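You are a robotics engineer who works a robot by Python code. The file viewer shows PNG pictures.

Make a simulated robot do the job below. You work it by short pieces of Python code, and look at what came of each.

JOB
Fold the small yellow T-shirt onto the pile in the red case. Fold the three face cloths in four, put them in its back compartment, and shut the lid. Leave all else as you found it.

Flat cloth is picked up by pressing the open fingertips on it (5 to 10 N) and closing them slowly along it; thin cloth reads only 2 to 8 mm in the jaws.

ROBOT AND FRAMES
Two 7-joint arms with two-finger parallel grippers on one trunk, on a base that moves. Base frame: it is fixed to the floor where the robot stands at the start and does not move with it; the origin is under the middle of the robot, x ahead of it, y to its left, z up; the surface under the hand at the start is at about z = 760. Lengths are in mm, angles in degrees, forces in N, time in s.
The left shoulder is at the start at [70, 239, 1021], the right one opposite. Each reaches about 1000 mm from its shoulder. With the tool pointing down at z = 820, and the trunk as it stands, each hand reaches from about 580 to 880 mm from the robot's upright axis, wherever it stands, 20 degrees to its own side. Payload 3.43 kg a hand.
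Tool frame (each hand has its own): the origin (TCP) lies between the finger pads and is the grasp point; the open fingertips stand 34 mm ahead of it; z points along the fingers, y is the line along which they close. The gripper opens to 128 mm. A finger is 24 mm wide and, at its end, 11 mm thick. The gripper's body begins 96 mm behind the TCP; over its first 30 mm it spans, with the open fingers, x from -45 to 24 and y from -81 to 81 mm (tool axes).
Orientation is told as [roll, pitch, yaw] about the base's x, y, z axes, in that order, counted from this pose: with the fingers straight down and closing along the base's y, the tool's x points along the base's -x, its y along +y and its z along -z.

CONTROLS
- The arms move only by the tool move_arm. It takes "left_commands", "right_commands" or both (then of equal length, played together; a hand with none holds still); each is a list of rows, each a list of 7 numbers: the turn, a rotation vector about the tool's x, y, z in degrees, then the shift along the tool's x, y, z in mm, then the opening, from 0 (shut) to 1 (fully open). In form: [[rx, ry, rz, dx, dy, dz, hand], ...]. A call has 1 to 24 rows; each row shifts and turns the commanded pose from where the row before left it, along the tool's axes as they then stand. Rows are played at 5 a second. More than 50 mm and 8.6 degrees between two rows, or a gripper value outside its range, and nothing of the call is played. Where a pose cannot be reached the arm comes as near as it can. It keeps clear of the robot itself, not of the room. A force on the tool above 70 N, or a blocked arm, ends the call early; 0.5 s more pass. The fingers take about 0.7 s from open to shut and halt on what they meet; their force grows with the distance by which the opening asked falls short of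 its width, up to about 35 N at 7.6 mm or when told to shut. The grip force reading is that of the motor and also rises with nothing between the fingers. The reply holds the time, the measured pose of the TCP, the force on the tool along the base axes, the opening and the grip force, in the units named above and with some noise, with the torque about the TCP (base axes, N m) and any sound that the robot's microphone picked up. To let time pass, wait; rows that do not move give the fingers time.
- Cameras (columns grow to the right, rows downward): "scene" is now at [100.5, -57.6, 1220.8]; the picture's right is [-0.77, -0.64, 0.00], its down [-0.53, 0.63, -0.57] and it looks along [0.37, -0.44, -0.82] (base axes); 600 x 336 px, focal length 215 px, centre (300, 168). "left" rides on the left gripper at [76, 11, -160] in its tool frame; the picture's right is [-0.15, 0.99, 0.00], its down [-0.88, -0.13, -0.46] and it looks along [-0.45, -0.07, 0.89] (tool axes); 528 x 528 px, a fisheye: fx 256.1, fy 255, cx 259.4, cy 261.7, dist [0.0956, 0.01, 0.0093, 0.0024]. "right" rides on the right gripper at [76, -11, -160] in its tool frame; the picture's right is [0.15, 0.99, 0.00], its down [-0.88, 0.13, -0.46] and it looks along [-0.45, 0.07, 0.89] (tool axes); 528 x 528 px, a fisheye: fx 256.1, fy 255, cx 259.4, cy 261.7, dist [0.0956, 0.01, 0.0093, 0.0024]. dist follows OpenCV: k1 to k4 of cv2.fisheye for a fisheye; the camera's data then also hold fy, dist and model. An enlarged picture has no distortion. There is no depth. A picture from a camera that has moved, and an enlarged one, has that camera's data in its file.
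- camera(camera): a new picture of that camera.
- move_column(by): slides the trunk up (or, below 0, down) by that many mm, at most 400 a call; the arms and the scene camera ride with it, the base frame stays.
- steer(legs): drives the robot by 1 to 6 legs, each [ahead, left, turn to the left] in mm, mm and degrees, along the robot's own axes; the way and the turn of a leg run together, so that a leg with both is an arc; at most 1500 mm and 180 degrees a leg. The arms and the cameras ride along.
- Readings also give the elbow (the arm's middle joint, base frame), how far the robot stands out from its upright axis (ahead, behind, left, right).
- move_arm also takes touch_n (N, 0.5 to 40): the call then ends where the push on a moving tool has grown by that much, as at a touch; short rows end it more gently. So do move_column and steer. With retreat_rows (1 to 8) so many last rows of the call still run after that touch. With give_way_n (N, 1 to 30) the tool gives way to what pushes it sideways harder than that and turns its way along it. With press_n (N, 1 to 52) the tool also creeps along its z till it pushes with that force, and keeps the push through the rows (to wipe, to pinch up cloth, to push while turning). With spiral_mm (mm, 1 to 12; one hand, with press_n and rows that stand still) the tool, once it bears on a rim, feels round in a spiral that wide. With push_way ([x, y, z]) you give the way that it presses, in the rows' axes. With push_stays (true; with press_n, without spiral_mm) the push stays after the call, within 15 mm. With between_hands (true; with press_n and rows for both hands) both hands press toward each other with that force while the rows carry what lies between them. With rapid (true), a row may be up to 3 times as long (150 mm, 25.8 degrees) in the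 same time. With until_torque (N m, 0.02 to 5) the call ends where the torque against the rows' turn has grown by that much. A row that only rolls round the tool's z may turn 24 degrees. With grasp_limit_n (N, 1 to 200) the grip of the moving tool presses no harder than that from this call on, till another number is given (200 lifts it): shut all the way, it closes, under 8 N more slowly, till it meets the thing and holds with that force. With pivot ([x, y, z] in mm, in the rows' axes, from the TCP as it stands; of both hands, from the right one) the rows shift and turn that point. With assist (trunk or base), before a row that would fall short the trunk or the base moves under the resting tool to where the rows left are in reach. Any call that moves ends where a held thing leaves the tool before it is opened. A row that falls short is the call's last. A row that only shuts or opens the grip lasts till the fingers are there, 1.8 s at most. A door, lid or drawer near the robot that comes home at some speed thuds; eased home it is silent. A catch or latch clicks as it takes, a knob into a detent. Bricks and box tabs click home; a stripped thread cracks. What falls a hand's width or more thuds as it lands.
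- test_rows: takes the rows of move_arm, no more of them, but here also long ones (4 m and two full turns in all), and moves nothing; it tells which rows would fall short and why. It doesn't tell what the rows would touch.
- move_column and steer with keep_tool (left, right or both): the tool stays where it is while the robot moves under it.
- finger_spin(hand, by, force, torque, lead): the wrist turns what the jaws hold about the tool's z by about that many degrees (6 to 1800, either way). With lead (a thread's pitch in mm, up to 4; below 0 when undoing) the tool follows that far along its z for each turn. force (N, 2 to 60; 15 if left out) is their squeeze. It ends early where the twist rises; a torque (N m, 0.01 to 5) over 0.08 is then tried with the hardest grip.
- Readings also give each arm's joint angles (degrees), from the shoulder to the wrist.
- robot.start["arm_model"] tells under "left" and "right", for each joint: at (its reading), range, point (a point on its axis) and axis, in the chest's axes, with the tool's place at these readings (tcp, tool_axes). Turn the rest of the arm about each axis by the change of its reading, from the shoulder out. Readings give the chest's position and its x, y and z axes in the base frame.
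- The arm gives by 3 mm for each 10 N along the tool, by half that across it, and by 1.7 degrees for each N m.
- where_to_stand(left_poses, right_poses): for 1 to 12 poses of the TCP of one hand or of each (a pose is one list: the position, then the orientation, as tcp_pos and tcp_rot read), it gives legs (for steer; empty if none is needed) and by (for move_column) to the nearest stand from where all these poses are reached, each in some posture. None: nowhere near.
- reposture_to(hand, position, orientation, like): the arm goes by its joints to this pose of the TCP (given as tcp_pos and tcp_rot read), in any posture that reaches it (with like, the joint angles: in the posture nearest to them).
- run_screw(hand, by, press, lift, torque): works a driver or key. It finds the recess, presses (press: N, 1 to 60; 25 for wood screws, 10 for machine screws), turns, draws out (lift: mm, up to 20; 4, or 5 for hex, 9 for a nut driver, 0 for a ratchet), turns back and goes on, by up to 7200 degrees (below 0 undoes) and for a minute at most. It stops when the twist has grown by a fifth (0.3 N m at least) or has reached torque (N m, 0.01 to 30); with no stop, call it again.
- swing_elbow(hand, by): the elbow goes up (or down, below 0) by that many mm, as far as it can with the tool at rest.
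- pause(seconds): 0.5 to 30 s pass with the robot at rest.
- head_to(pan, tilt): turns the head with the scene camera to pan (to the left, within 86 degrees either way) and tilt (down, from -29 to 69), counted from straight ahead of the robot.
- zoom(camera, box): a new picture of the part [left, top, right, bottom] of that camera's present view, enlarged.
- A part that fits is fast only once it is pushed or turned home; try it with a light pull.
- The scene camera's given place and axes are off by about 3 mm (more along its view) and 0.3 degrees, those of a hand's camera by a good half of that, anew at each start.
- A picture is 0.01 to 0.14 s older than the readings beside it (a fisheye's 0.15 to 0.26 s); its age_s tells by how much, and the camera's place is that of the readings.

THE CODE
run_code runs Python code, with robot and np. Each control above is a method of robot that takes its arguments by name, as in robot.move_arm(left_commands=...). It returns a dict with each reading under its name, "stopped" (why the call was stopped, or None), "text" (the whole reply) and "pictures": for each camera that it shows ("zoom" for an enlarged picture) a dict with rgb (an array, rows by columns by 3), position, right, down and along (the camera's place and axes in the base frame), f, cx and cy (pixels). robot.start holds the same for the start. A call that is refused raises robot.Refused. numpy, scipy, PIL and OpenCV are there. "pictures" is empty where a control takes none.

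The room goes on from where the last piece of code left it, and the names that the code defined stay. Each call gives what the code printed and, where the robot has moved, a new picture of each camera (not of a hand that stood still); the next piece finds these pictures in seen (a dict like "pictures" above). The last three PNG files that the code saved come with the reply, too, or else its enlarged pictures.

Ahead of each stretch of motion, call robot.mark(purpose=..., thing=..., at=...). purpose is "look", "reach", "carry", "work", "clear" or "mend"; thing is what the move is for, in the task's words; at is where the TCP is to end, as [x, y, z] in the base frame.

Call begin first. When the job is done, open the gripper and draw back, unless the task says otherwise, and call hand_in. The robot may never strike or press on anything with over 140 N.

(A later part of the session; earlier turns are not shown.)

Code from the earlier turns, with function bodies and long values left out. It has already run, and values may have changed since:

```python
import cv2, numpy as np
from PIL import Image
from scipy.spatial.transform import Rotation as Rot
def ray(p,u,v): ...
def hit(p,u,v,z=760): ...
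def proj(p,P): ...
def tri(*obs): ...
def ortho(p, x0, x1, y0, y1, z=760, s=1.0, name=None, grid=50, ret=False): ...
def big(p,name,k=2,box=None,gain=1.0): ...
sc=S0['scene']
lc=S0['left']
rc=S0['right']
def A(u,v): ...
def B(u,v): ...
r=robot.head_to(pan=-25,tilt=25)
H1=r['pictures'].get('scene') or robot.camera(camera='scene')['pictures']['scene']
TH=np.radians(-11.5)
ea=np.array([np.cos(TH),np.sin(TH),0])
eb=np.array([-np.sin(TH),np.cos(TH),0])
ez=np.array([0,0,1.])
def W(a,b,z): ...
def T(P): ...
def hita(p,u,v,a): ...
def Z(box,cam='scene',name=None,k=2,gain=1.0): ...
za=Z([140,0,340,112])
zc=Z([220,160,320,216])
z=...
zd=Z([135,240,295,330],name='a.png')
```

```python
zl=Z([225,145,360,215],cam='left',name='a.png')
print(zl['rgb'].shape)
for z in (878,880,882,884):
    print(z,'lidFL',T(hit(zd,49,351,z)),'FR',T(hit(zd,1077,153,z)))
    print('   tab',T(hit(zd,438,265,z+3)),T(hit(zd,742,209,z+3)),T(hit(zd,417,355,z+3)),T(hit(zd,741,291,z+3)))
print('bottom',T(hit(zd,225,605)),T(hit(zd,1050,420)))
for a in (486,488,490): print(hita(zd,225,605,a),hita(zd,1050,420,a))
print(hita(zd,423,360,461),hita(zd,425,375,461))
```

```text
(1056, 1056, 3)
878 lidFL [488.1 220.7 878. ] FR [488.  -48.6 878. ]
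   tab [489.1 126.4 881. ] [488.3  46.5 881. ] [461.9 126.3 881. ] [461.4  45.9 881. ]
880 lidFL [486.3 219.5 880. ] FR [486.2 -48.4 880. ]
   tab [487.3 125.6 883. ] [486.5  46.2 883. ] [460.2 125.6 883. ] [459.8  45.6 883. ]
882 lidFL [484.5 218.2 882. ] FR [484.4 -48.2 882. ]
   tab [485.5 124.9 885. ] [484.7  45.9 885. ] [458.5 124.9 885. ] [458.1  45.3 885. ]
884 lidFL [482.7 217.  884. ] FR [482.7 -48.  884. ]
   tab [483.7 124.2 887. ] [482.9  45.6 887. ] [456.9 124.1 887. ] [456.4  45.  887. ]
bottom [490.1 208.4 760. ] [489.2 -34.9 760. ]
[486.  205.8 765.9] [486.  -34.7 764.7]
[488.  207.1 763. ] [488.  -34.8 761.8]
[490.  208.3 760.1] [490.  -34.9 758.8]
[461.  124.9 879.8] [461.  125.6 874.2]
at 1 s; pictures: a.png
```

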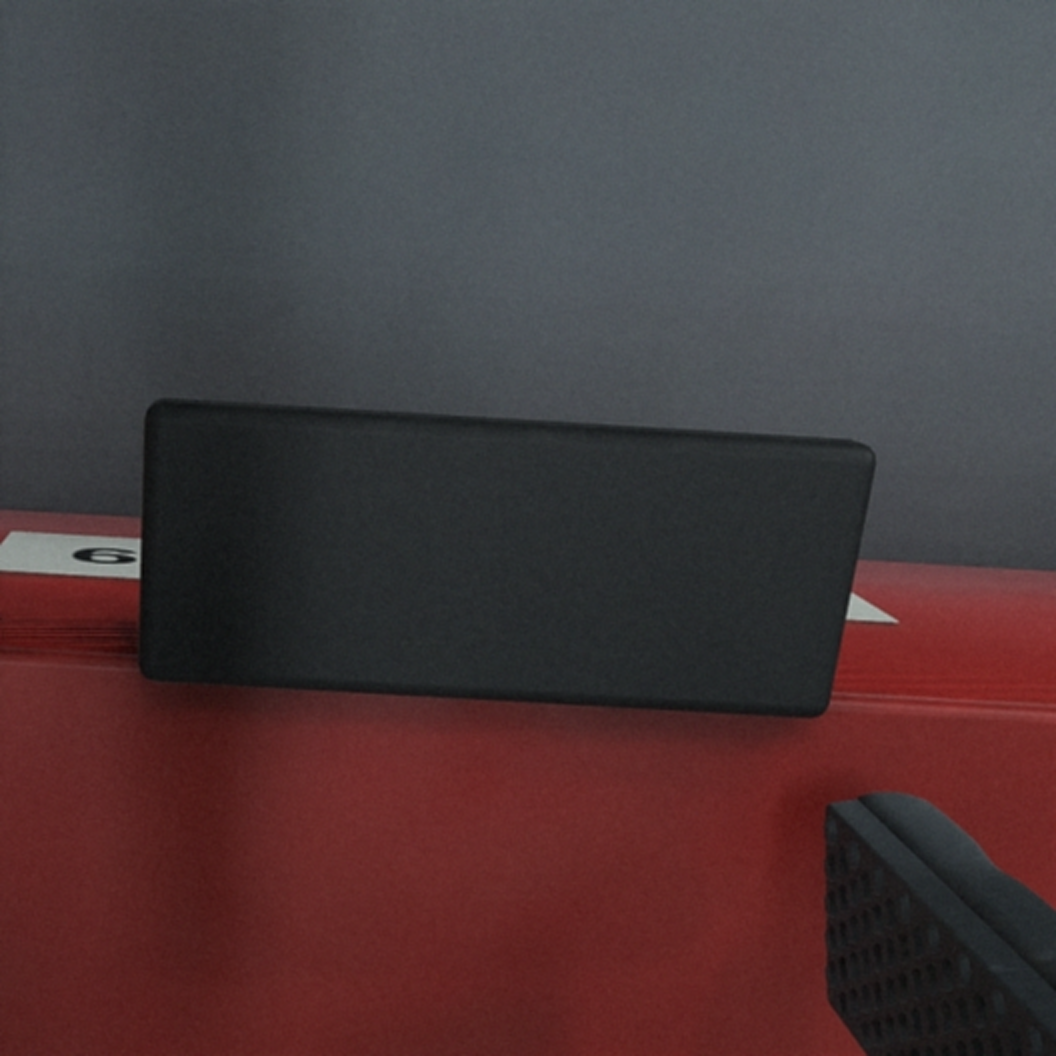

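```python
from scipy.spatial.transform import Slerp
R0=np.array([[-1,0,0],[0,1,0],[0,0,-1.]])
def Rrpy(r): return Rot.from_euler('xyz',r,degrees=True).as_matrix()@R0
def rpy(R): return Rot.from_matrix(R@R0.T).as_euler('xyz',degrees=True)
RT=np.stack([ea,eb,ez],1)   # table -> base
def Rt(roll=0,pitch=0,yaw=0): return RT@Rrpy([roll,pitch,yaw])
def Rzy(z,y):
    z=RT@np.array(z,float);z/=np.linalg.norm(z);y=RT@np.array(y,float);y-=z*(y@z);y/=np.linalg.norm(y)
    return np.stack([np.cross(y,z),y,z],1)
last=r
CMD={}
def sync(res,hands=('left','right')):
    for h in hands:
        CMD[h]=[np.array(res[h+'_tcp_pos'],float),Rrpy(res[h+'_tcp_rot']),CMD[h][2] if h in CMD else 1.0]
sync(r)
def mkrows(start,poses):
    P,R=start[0],start[1];rows=[]
    for P2,R2,g in poses:
        rv=Rot.from_matrix(R.T@R2).as_rotvec(degrees=True);d=R.T@(P2-P)
        rows.append([float(x) for x in (*rv,*d,g)]);P,R=P2,R2
    return rows
AM=robot.start['arm_model']
def fk(h,q):
    m=AM[h];R=np.eye(3);t=np.zeros(3);pts=[];ax=[]
    for i in range(7):
        p=np.array(m['point'][i]);a=np.array(m['axis'][i]);a=a/np.linalg.norm(a)
        pts.append(R@p+t);ax.append(R@a)
        Ri=Rot.from_rotvec(a*np.radians(q[i]-m['at'][i])).as_matrix()
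        t=R@(p-Ri@p)+t;R=R@Ri
    return R@np.array(m['tcp'])+t,R@np.array(m['tool_axes']).T,np.array(pts),np.array(ax)
def ik(h,P,R,q0,it=60,marg=3):
    q=np.array(q0,float);rg=np.array(AM[h]['range'])
    for _ in range(it):
        p,Rr,pts,ax=fk(h,q)
        e=np.r_[(P-p)/300,Rot.from_matrix(R@Rr.T).as_rotvec()]
        if np.linalg.norm(e)<2e-3:break
        J=np.vstack([np.cross(ax,p-pts).T/300,ax.T]);w=np.ones(7)
        for k in range(3):
            Jw=J*w;dq=np.degrees(Jw.T@np.linalg.solve(Jw@Jw.T+2e-3*np.eye(6),e))
            bad=((q+dq<rg[:,0]+marg)&(dq<0))|((q+dq>rg[:,1]-marg)&(dq>0))
            if not (bad&(w>0)).any():break
            w[bad]=0
        dq*=min(1,20/max(abs(dq).max(),1e-9))
        q=np.clip(q+dq,rg[:,0]+marg,rg[:,1]-marg)
    return q,np.linalg.norm(e)*300
print(fk('left',r['left_joint angles'])[0])
HA,HZ=891.,879.
def lidpt(ang,rad,b=86,n=0):
    t=np.radians(ang);return W(HA-rad*np.cos(t)+n*np.sin(t),b,HZ+rad*np.sin(t)+n*np.cos(t))
def show(res): print(res['text'])
# side grip of the tab, tool pitched forward
def sidepose(ang,el,rad=420):
    e=np.radians(el);R=Rzy([np.cos(e),0,-np.sin(e)],[0,1,0])
    return lidpt(ang,rad)-R[:,2]*22,R,0.6
ps=[sidepose(0,60)]+[sidepose(a,60-a*0.7) for a in (10,20,30,40,50,60,70,76,85,95)]
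show(robot.test_rows(left_commands=mkrows(CMD['left'],ps)))
ps=[sidepose(0,0)]+[sidepose(a,0) for a in (10,20,30,40,50,60,70,76,85,95)]
show(robot.test_rows(left_commands=mkrows(CMD['left'],ps)))
```

```text
[515.5 -37.4 -85.2]
every row is in reach
left hand would fall short: row 1, 2, 3, 4 (row 1: joint 4 at its end (1 is at the shoulder); short by 34.0 mm and 33.0 degrees; another posture of the arm reaches the last pose; with assist the robot looks for a place from which the rows are in reach)
at 1 s; pictures: scene
```

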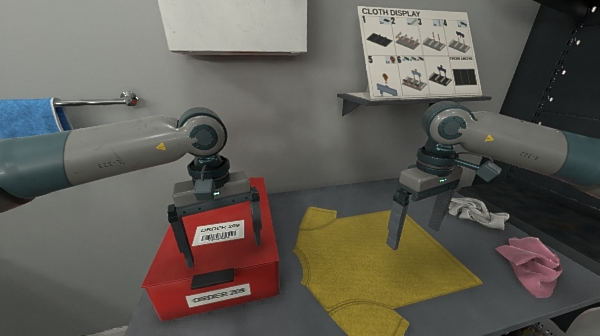

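```python
from scipy.interpolate import PchipInterpolator
def brief(res,hands=('left','right')):
    s='t=%.1f stopped=%s'%(res['t'],res['stopped'])
    for h in hands:
        R=RT.T@Rrpy(res[h+'_tcp_rot'])
        s+='\n %s T=%s rpyT=%s F=%s w=%.1f gf=%.1f q=%s el=%s'%(h,T(res[h+'_tcp_pos']),rpy(R),T(res[h+'_wrist_force']),res[h+'_gripper_width'],res[h+'_grip_force'],np.round(res[h+'_joint angles']).astype(int).tolist(),np.round(T(res[h+'_elbow'])).tolist())
    known=set(robot.start.keys())
    for line in res['text'].split('\n'):
        if line.split(':')[0] not in known and line.strip(): s+='\n  * '+line
    print(s)
def curve(start,wps):
    pts=[start]+list(wps);pts=[list(p) for p in pts]
    for i in range(1,len(pts)):
        for k in range(3):
            if pts[i][k] is None: pts[i][k]=pts[i-1][k]
    return pts
def plan(paths,v=40,w=7,n=None,ease=True,smooth=True):
    # paths: {hand:[(P,R,g),...]} same number of waypoints
    C={h:curve(CMD[h],p) for h,p in paths.items()}
    m=len(next(iter(C.values())));d=np.zeros(m-1)
    for h,c in C.items():
        for i in range(m-1):
            d[i]=max(d[i],np.linalg.norm(c[i+1][0]-c[i][0])/v,np.degrees(Rot.from_matrix(c[i][1].T@c[i+1][1]).magnitude())/w,0.05)
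    s=np.r_[0,np.cumsum(d)];N=n or max(1,int(np.ceil(s[-1]+(1 if ease and s[-1]>2 else 0))))
    while True:
        wt=np.ones(N)
        if ease and N>=3: wt[0]=.55;wt[-1]=.45
        u=np.cumsum(wt)/wt.sum()*s[-1];u[-1]=s[-1];u=np.minimum(u,s[-1]);out={};ok=True
        for h,c in C.items():
            Ps=np.array([x[0] for x in c])
            Pi=PchipInterpolator(s,Ps)(u) if smooth and m>2 else np.stack([np.interp(u,s,Ps[:,k]) for k in range(3)],1)
            Ri=Slerp(s,Rot.from_matrix([x[1] for x in c]))(u).as_matrix()
            gi=np.clip(np.interp(u,s,[x[2] for x in c]),0,1)
            out[h]=list(zip(Pi,Ri,gi))
            rows=np.array(mkrows(CMD[h],out[h]))
            if np.linalg.norm(rows[:,:3],axis=1).max()>8.5 or np.linalg.norm(rows[:,3:6],axis=1).max()>49.5: ok=False
        if ok: return out
        N+=1
def play(out,quiet=False,**kw):
    global last
    N=len(next(iter(out.values())));nc=int(np.ceil(N/24));k=int(np.ceil(N/nc))
    for i in range(0,N,k):
        args={h+'_commands':mkrows(CMD[h],p[i:i+k]) for h,p in out.items()}
        res=robot.move_arm(**args,**kw);last=res
        for h,p in out.items():
            e=p[i:i+k][-1];CMD[h]=[e[0],e[1],float(e[2])]
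            dev=np.linalg.norm(np.array(res[h+'_tcp_pos'])-e[0])
            if res['stopped'] or 'press_n' in kw or 'give_way_n' in kw or dev>6: sync(res,[h])
        if res['stopped']: break
    if not quiet or res['stopped']: brief(res,list(out))
    return res
def go(left=None,right=None,v=40,w=7,n=None,ease=True,smooth=True,quiet=False,**kw):
    paths={h:p for h,p in (('left',left),('right',right)) if p is not None}
    return play(plan(paths,v,w,n,ease,smooth),quiet,**kw)
def test(left=None,right=None):
    a={h+'_commands':mkrows(CMD[h],curve(CMD[h],p)[1:]) for h,p in (('left',left),('right',right)) if p is not None}
    t=robot.test_rows(**a)['text'];print(t);return t
def mark(purpose,thing,P): robot.mark(purpose=purpose,thing=thing,at=[float(round(x,1)) for x in P])
def sidepose(ang,el,g,rad=423,back=0):
    e=np.radians(el);R=Rzy([np.cos(e),0,-np.sin(e)],[0,1,0])
    return lidpt(ang,rad)-R[:,2]*(23+back),R,g
pre=sidepose(0,55,0.82,back=28)
mark('reach','lid tab of the red case',sidepose(0,55,0.82)[0])
res=go(left=[pre],v=30,w=6)
```

```text
t=3.8 stopped=None
 left T=[438.3  86.2 920.9] rpyT=[  0.1 -35.1  -0.3] F=[-0.2 -1.8  1.4] w=106.0 gf=0.0 q=[109, 16, -88, 140, -105, 94, -67] el=[394.0, 409.0, 1161.0]
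  * left joints allow a turn about the tool's z of: [110.0, -240.0]
at 4 s; pictures: scene, left
```

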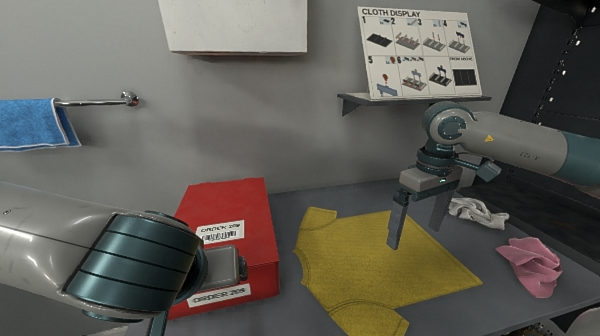

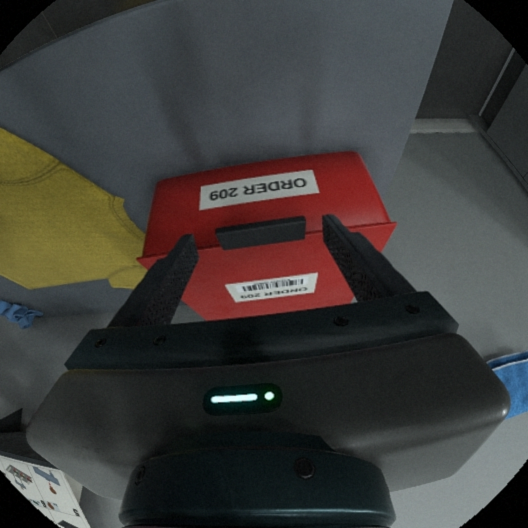

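```python
zl2=Z([195,190,335,270],cam='left',name='a.png')
im=zl2['rgb'].copy()
for a in (460,488):
  for b in (46,126):
    for z in (874,882):
        u=proj(zl2,W(a,b,z));cv2.circle(im,(int(u[0]),int(u[1])),4,(0,255,0),-1)
Image.fromarray(im).save('a.png')
```

```text
at 4 s; pictures: a.png
```

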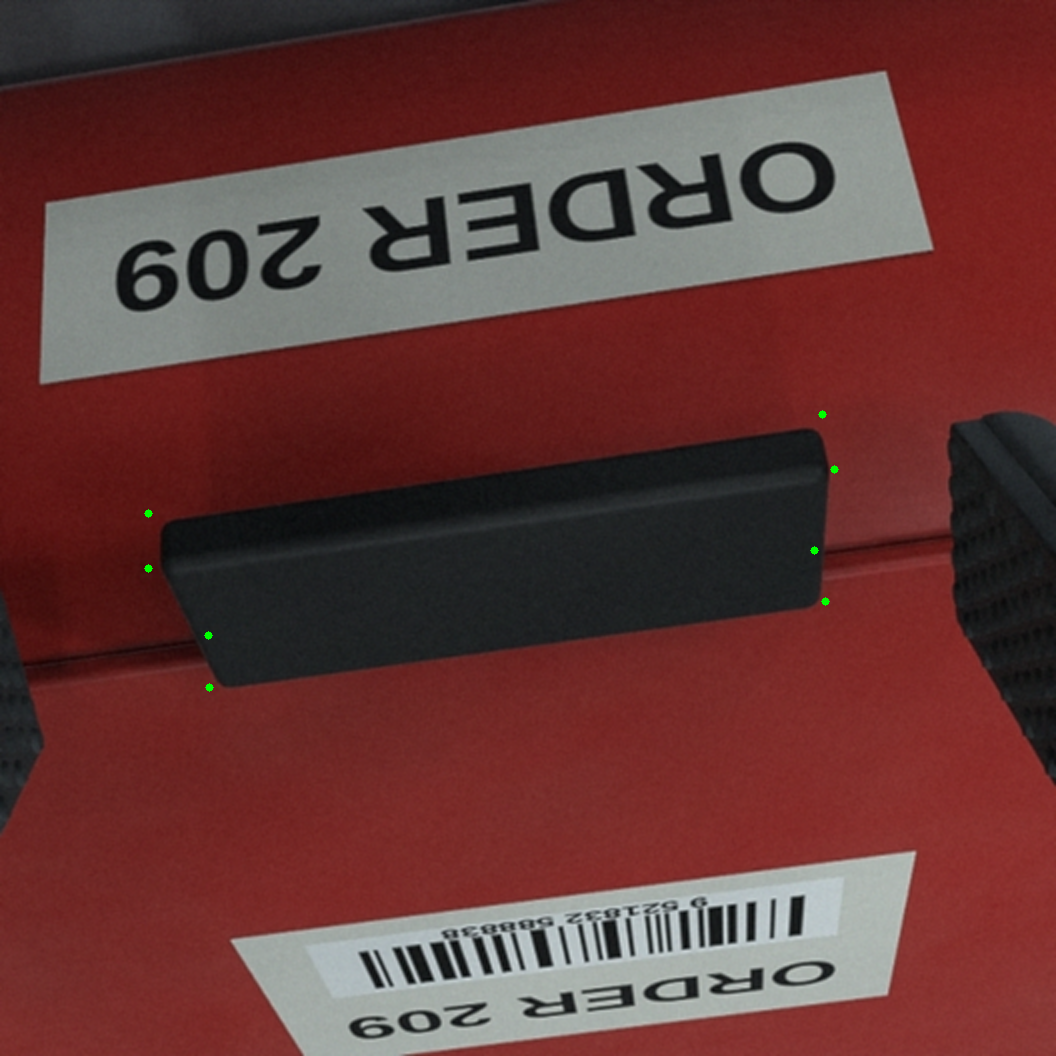

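```python
res=go(left=[sidepose(0,55,0.72,rad=422)],v=15)
res=go(left=[(None,None,0.0)],n=1,grasp_limit_n=14)
mark('work','lid of the red case',sidepose(70,10,0)[0])
def el_of(a): return 55-a*45/70
res=go(left=[sidepose(a,el_of(a),0.0,rad=422) for a in (3,6,10,15)],v=20)
```

```text
t=4.8 stopped=None
 left T=[454.6  86.9 898.8] rpyT=[  0.1 -35.1   0.2] F=[-0.3 -1.2  1.7] w=92.0 gf=0.0 q=[106, 16, -91, 138, -110, 94, -68] el=[400.0, 411.0, 1141.0]
  * left joints allow a turn about the tool's z of: [110.0, -250.0]
t=5.7 stopped=None
 left T=[454.4  87.2 898.4] rpyT=[  0.3 -34.9  -0.2] F=[-1.2 -0.2  1.5] w=79.8 gf=12.5 q=[106, 16, -91, 138, -109, 94, -68] el=[400.0, 412.0, 1141.0]
  * left_mean force: [-1.22, -0.78, 1.65]
  * right_mean force: [-0.05, -0.12, -0.11]
  * left joints allow a turn about the tool's z of: [110.0, -250.0]
t=7.6 stopped=None
 left T=[ 465.9   87.  1004.9] rpyT=[  0.  -44.    0.1] F=[-1.  -0.8  0.3] w=79.9 gf=13.3 q=[116, 17, -84, 136, -104, 96, -72] el=[368.0, 417.0, 1210.0]
  * left joints allow a turn about the tool's z of: [100.0, -250.0]
at 8 s; pictures: scene, left
```

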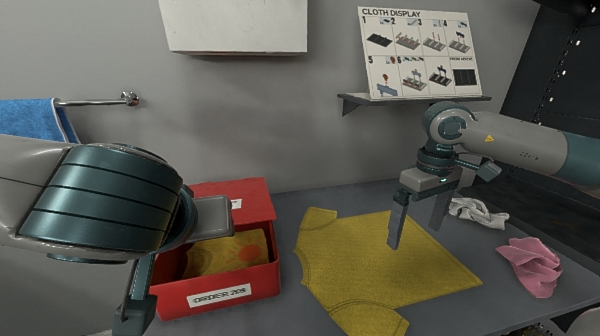

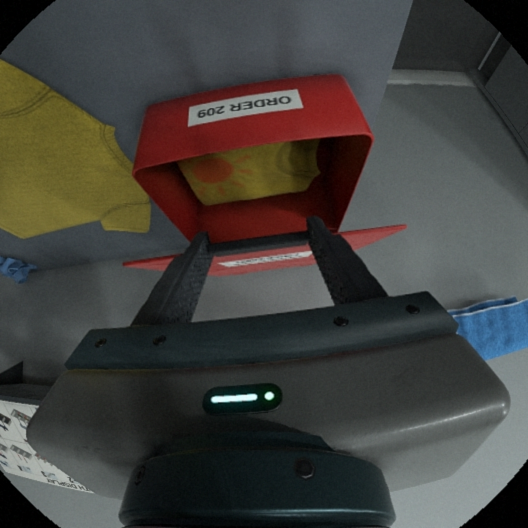

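```python
res=go(left=[sidepose(a,el_of(a),0.0,rad=422) for a in np.linspace(20,68,11)],v=28)
zz=Z([140,20,340,132],name='a.png')
```

```text
t=11.2 stopped=None
 left T=[ 707.3   87.3 1277.2] rpyT=[  0.1 -78.5  -0.1] F=[-3.1 -3.2  6.3] w=79.9 gf=12.9 q=[123, 15, -85, 95, -132, 76, -103] el=[352.0, 396.0, 1252.0]
  * left joints allow a turn about the tool's z of: [110.0, -310.0]
at 11 s; pictures: scene, left, a.png
```

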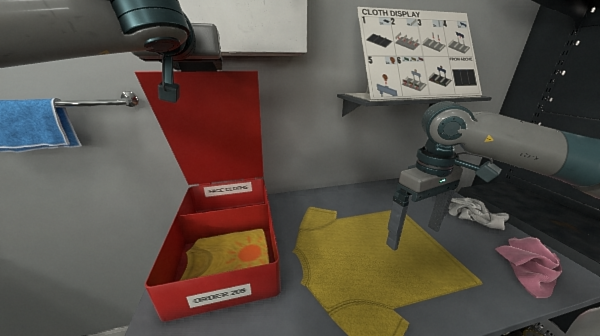

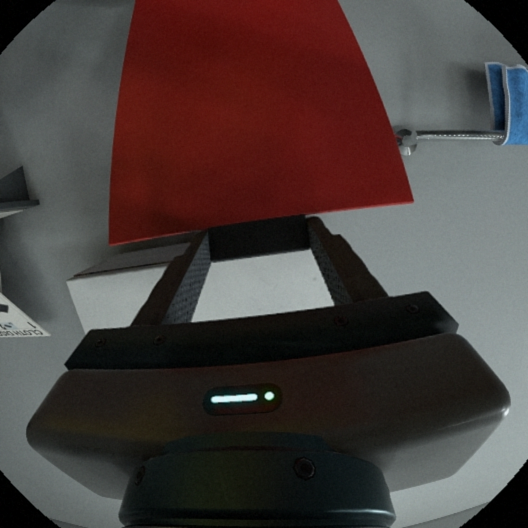

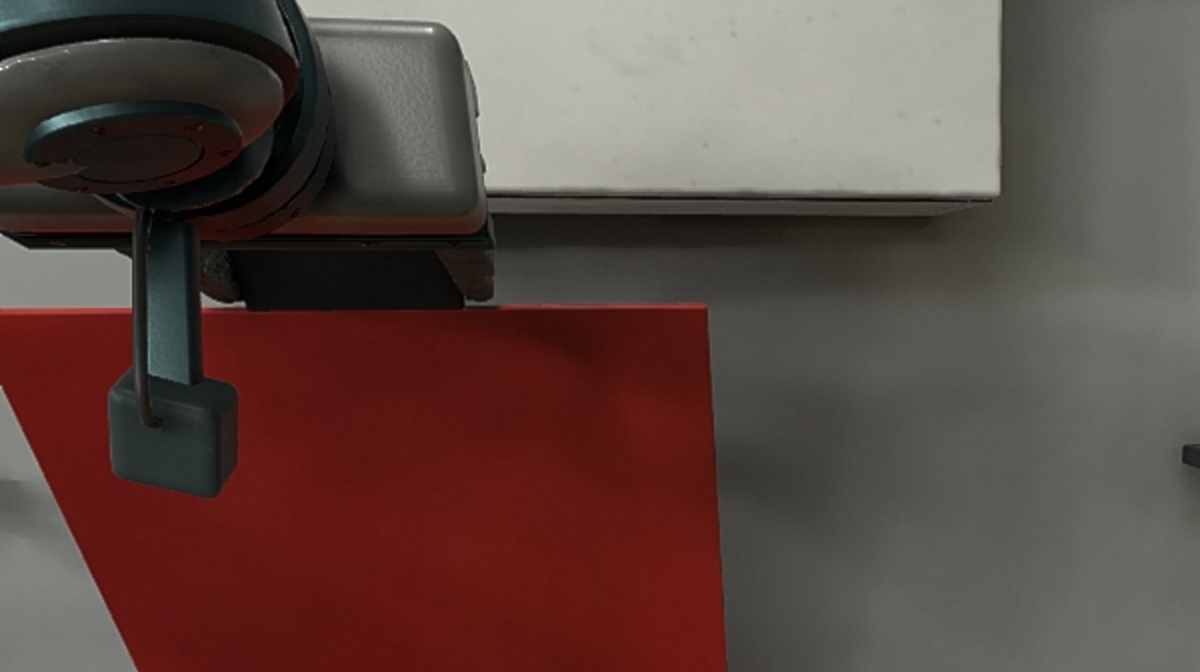

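```python
zl3=Z([50,195,230,330],cam='left',name='a.png',k=2,gain=1.4)
zl4=Z([180,190,350,290],cam='left',name='b.png',k=2,gain=2.0)
zs=Z([135,170,295,330],name='c.png',gain=1.3)
```

```text
at 11 s; pictures: a.png, b.png, c.png
```

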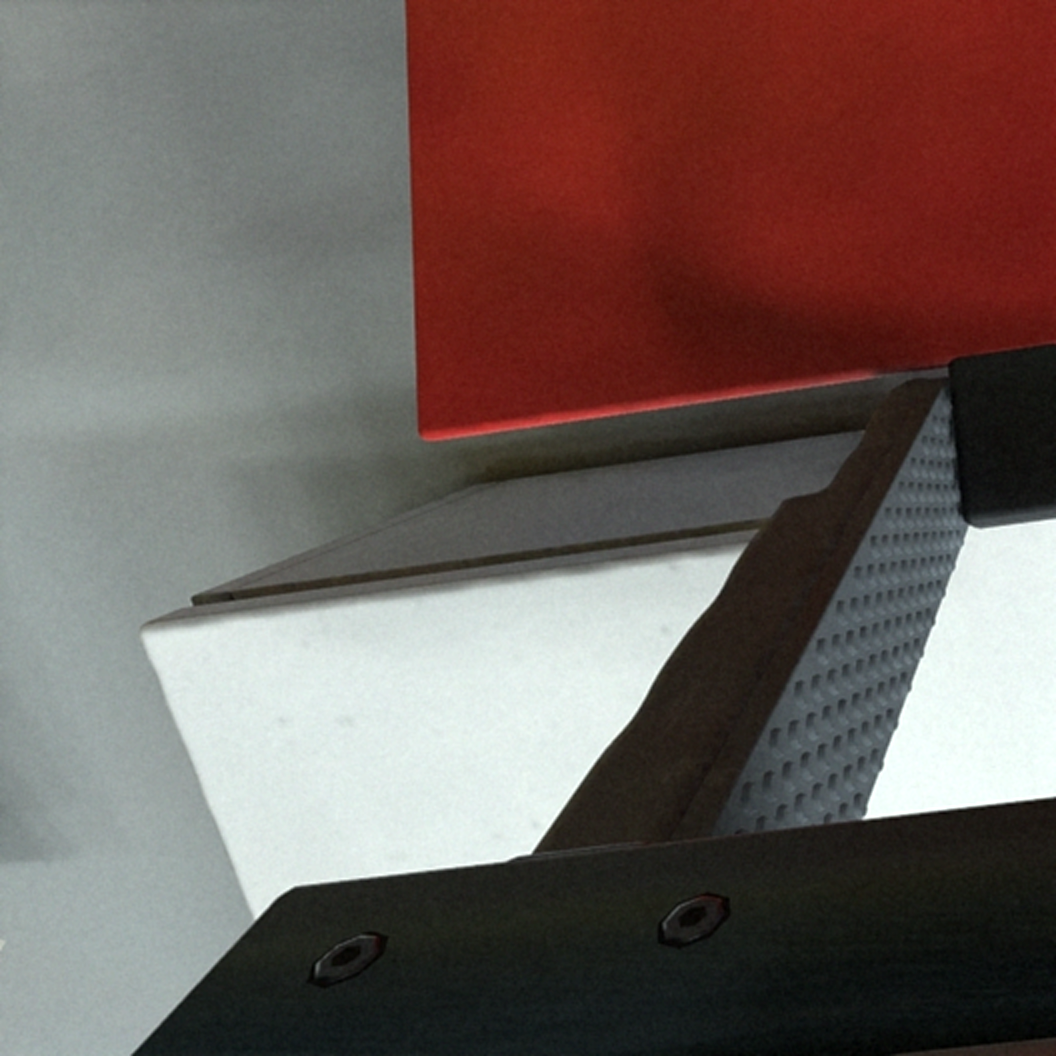

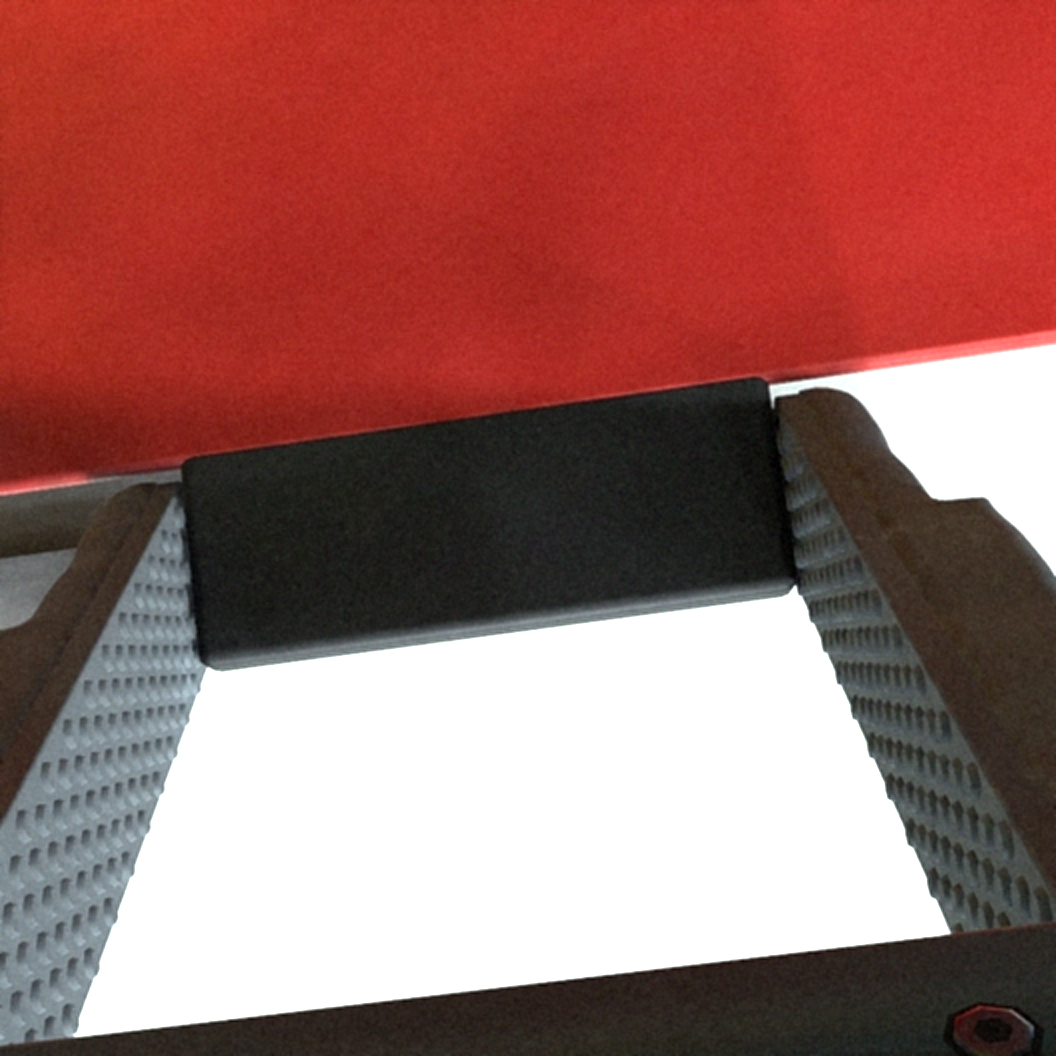

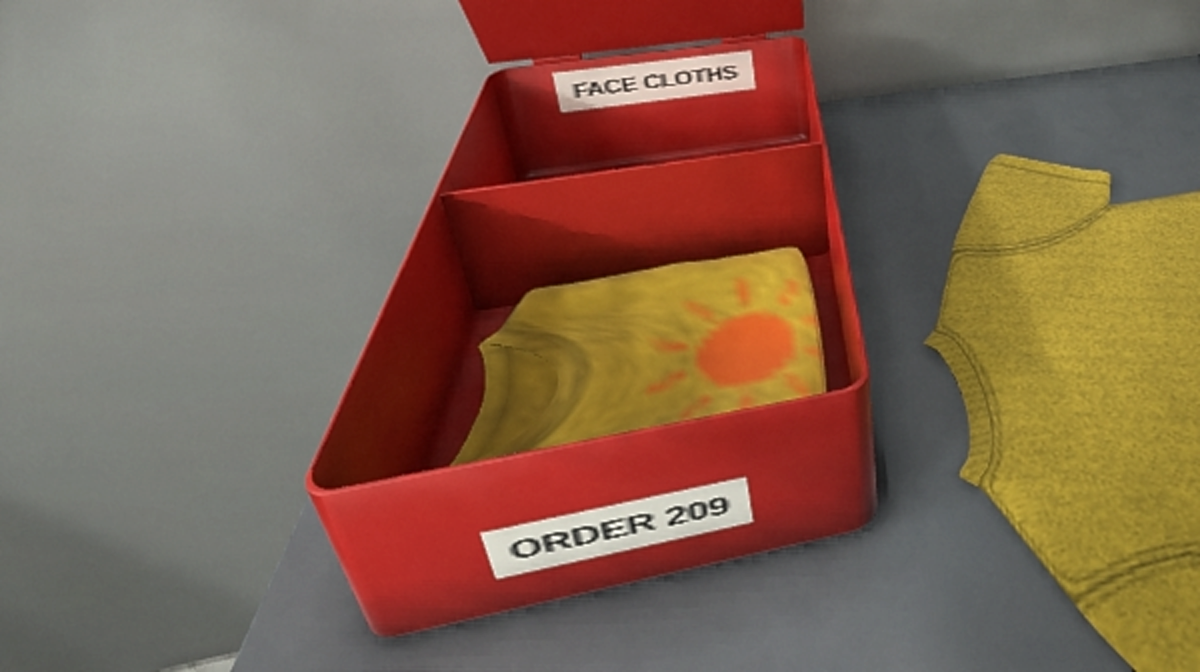

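```python
def triT(*o):
    X,e=tri(*o);return T(X),e
print('cab front R',triT((zz,999,196),(zl3,142,630)))
print('cab back R',triT((zz,935,215),(zl3,485,483)))
print('lid corner R',triT((zz,707,305),(zl3,422,438)))
def hitb(p,u,v,b):
    o,d=ray(p,u,v);return T(o+d*(b-o@eb)/(d@eb))
print('tab',hitb(zl4,210,668,47),hitb(zl4,183,462,47),hitb(zl4,795,590,127),hitb(zl4,768,380,127))
print('lid bottom',hitb(zs,803,28,-48),hitb(zs,490,62,219))
for z in (876,): print('rim',[T(hit(zs,u,v,z)) for u,v in ((441,194),(822,143),(495,72),(800,39),(322,490),(855,388))])
for z in (770,780,790): print(z,[T(hit(zs,u,v,z)) for u,v in ((530,290),(798,248),(480,345),(455,462),(825,390))])
print('floor',T(hit(zs,478,310,763)),T(hit(zs,828,252,763)))
```

```text
cab front R (array([ 820.9, -196.3, 1303.8]), [0.7, 0.7])
cab back R (array([ 975.5, -199.3, 1302.2]), [0.8, 0.8])
lid corner R (array([ 740.6,  -49.5, 1257.1]), [0.0, 0.0])
tab [ 728.4   47.  1282.9] [ 735.8   47.  1256.3] [ 746.3  127.  1287.4] [ 753.5  127.  1258.4]
lid bottom [877.6 -48.  891. ] [899.6 219.  879.5]
rim [array([715.8, 213.5, 876. ]), array([715.2, -47.4, 876. ]), array([886.9, 213.2, 876. ]), array([885.7, -44.9, 876. ]), array([487.7, 208.5, 876. ]), array([486.9, -41.1, 876. ])]
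770 [array([728.9, 178.5, 770. ]), array([728.3, -22.7, 770. ]), array([679.7, 203.1, 770. ]), array([583.4, 196.8, 770. ]), array([583.8, -29.1, 770. ])]
780 [array([717.1, 174.7, 780. ]), array([716.5, -22.5, 780. ]), array([668.9, 198.7, 780. ]), array([574.5, 192.6, 780. ]), array([574.9, -28.7, 780. ])]
790 [array([705.3, 170.8, 790. ]), array([704.6, -22.3, 790. ]), array([658. , 194.3, 790. ]), array([565.6, 188.3, 790. ]), array([566. , -28.4, 790. ])]
floor [724.2 215.3 763. ] [726.  -46.1 763. ]
at 11 s; pictures: none, as the robot has not moved
```

```python
ps=[sidepose(a,e,0.0,rad=423) for a,e in ((71,2),(74,-9),(77,-20))]
t=test(left=ps)
if 'every' in t:
    res=go(left=ps,v=15,w=5,touch_n=6)
    zl4=Z([170,170,360,310],cam='left',name='b.png',k=2,gain=1.3)
    zz=Z([140,10,300,110],name='a.png')
```

```text
every row is in reach
t=14.5 stopped=stopped in row 8 (left hand): the force on the tool changed by as much as was asked; the commanded pose now lies on the row's line, as far along as the tool got
 left T=[ 768.5   87.1 1284. ] rpyT=[-179.7  -71.3 -179.8] F=[-1.7 -4.1  6.4] w=79.9 gf=13.5 q=[141, 1, -133, 93, -164, 64, -44] el=[306.0, 292.0, 1341.0]
  * left joints allow a turn about the tool's z of: [140.0, -220.0]
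  * stopped in row 8 (left hand): the force on the tool changed by as much as was asked; the commanded pose now lies on the row's line, as far along as the tool got
at 15 s; pictures: scene, left, b.png, a.png
```

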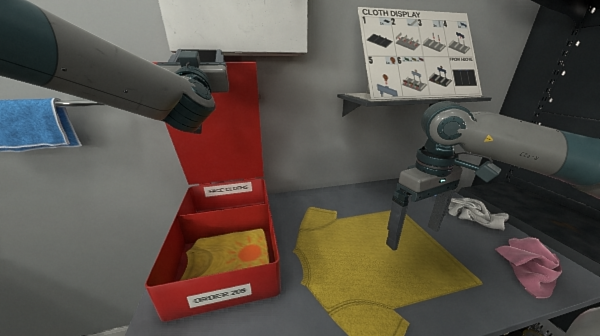

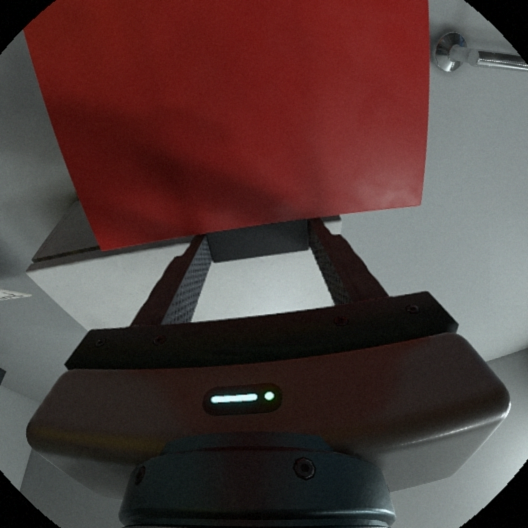

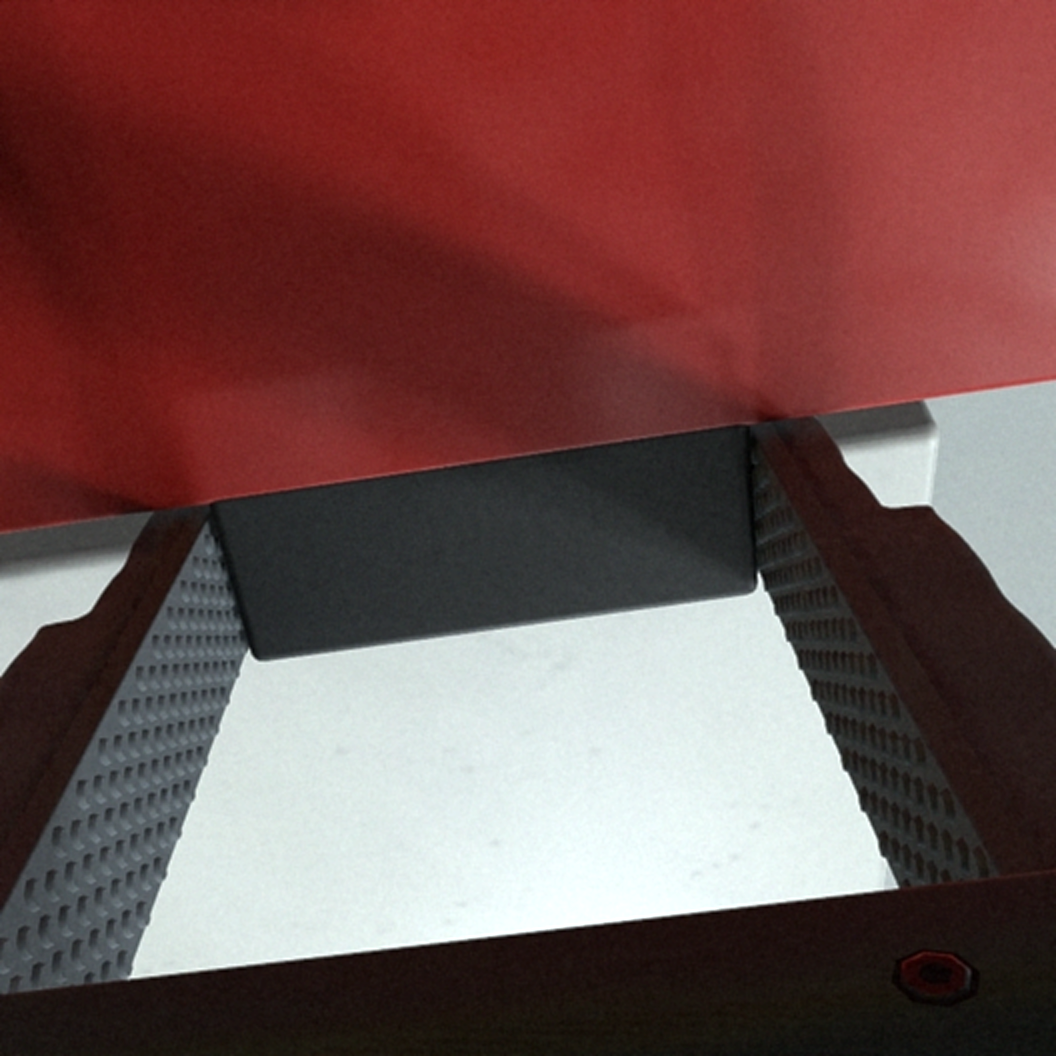

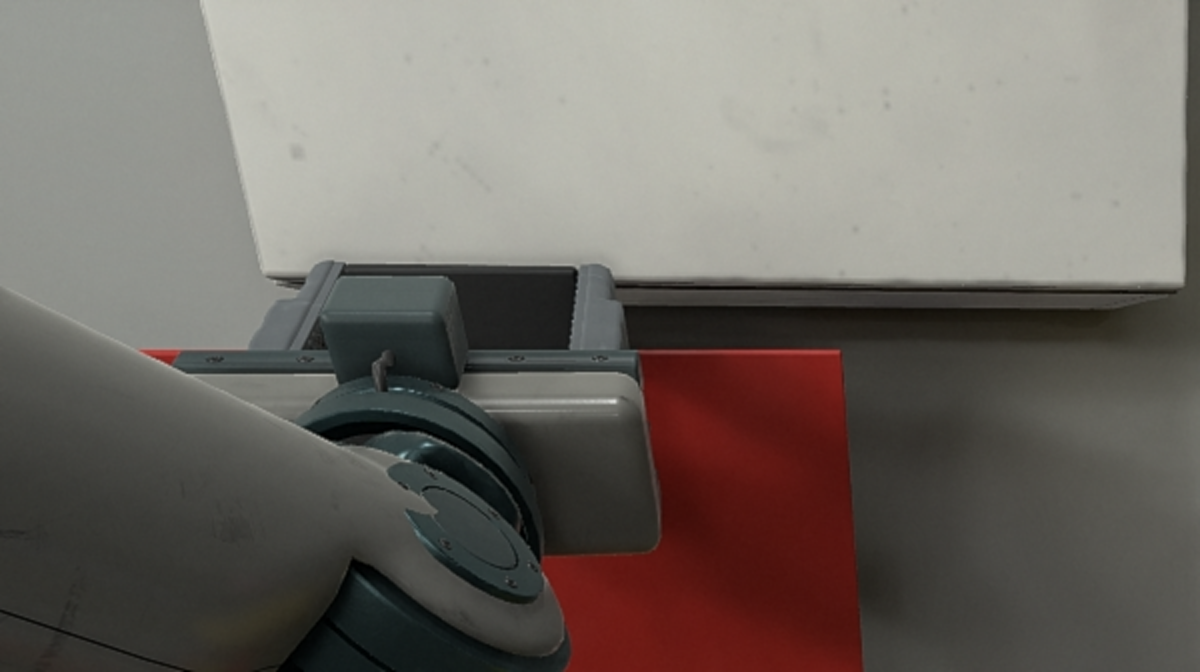

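```python
zs0=Z([235,50,275,75],name='c.png')
P,R,g=CMD['left']
res=go(left=[(P,R,0.69)],n=1)
res=go(left=[(P+W(-3,0,4),R,0.69)],n=2)
zl4=Z([170,170,360,310],cam='left',name='b.png',k=2,gain=1.3)
zs1=Z([235,50,275,75],name='a.png')
```

```text
t=15.2 stopped=None
 left T=[ 767.9   87.2 1284.4] rpyT=[ 179.9  -71.9 -179.8] F=[-2.2 -4.1  5.8] w=87.9 gf=0.0 q=[141, 2, -132, 94, -164, 62, -45] el=[304.0, 295.0, 1342.0]
  * left_mean force: [-2.44, -3.14, 5.73]
  * right_mean force: [0.19, -0.07, -0.56]
  * left joints allow a turn about the tool's z of: [140.0, -220.0]
t=15.9 stopped=None
 left T=[ 765.3   87.3 1287.8] rpyT=[ 179.9  -71.9 -179.9] F=[-1.4 -3.6  5.4] w=87.9 gf=0.0 q=[142, 2, -132, 94, -164, 62, -45] el=[301.0, 296.0, 1344.0]
  * left joints allow a turn about the tool's z of: [140.0, -220.0]
at 16 s; pictures: scene, left, c.png, b.png, a.png
```

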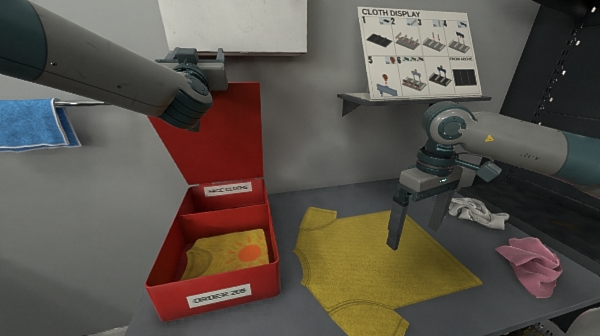

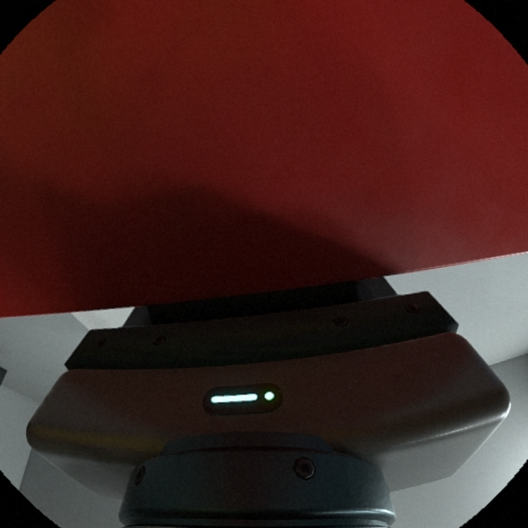

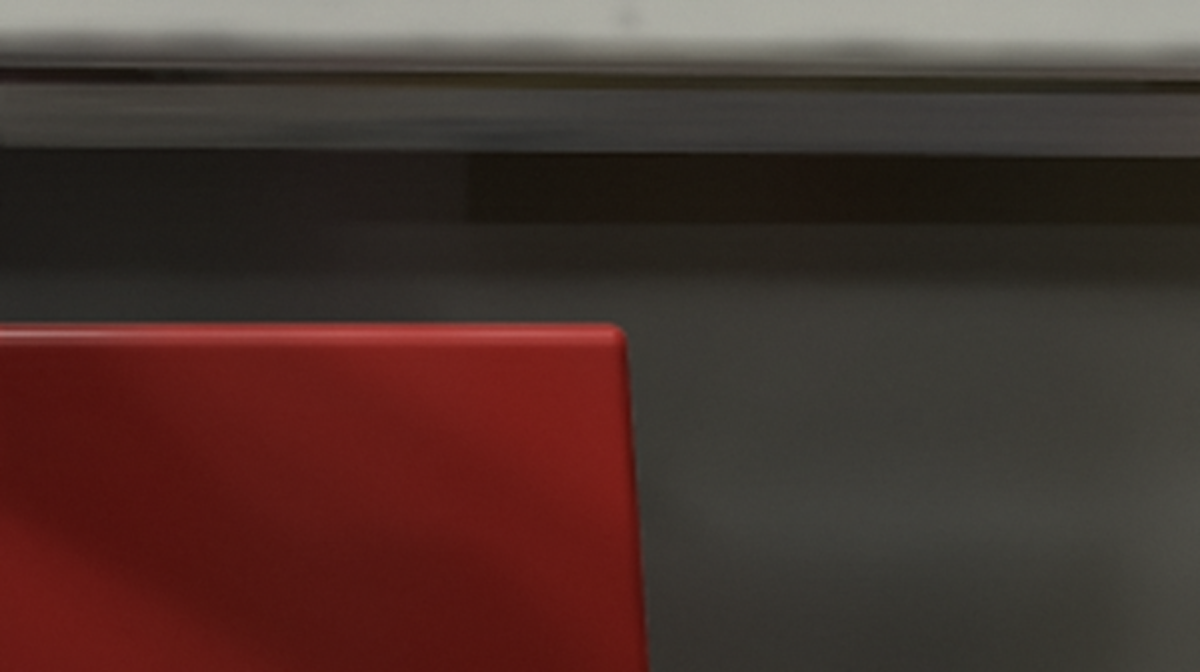

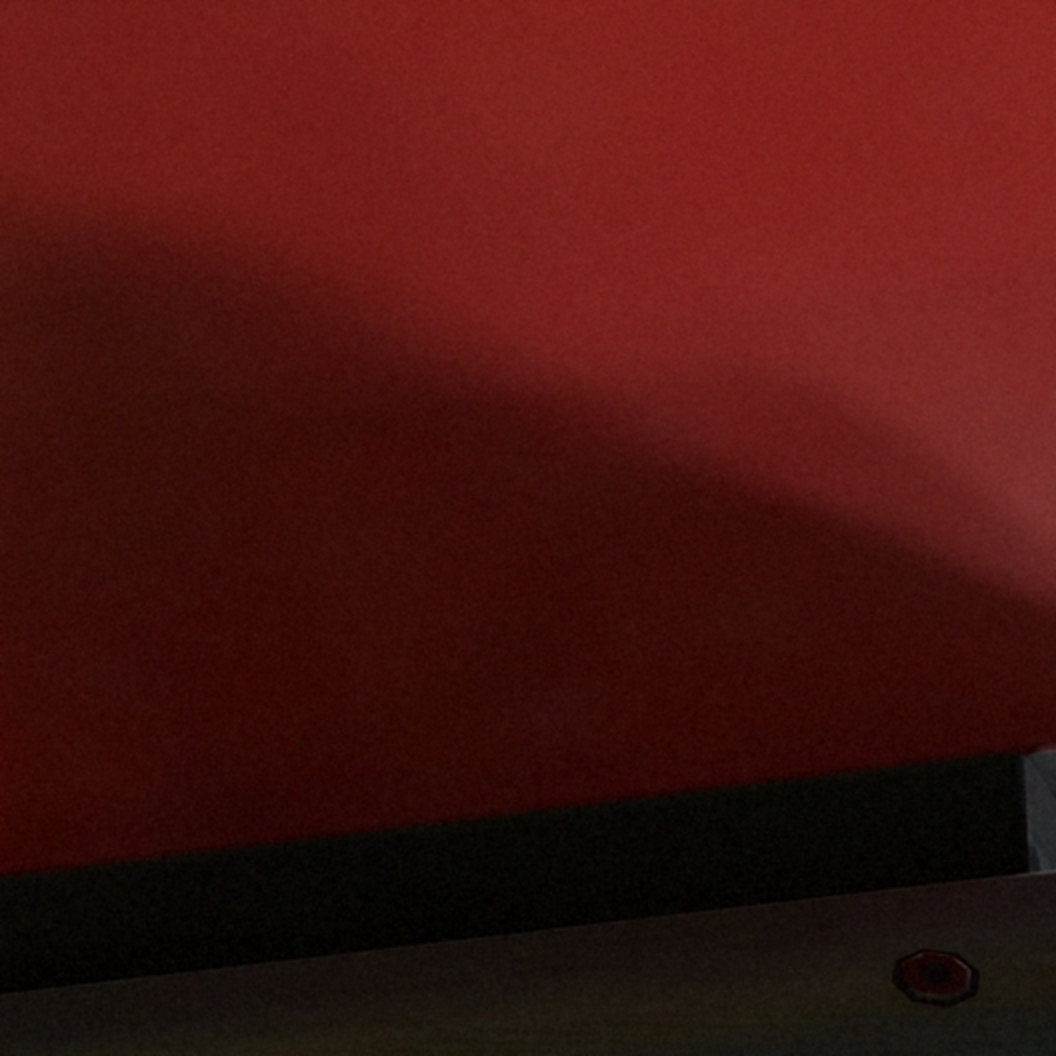

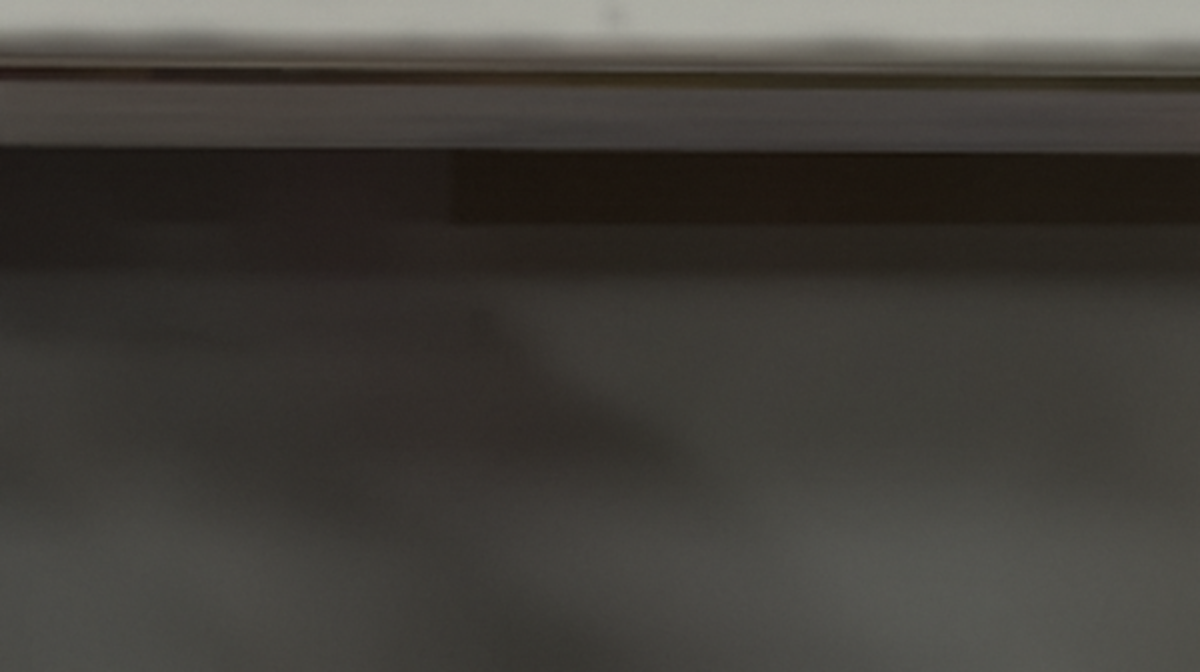

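```python
zs1=Z([200,65,320,195],name='a.png',gain=1.3)
print(hitb(seen['scene'],260,83,-48.5))
X=hitb(seen['scene'],260,83,-48.5);ang=np.degrees(np.arctan2(X[2]-HZ,HA-X[0]));print(ang,np.hypot(X[2]-HZ,HA-X[0]))
zs2=Z([325,70,425,126],name='b.png',gain=1.3)
```

```text
[ 673.4  -48.5 1232.5]
58.383656222747526 415.1293141513277
at 16 s; pictures: a.png, b.png
```

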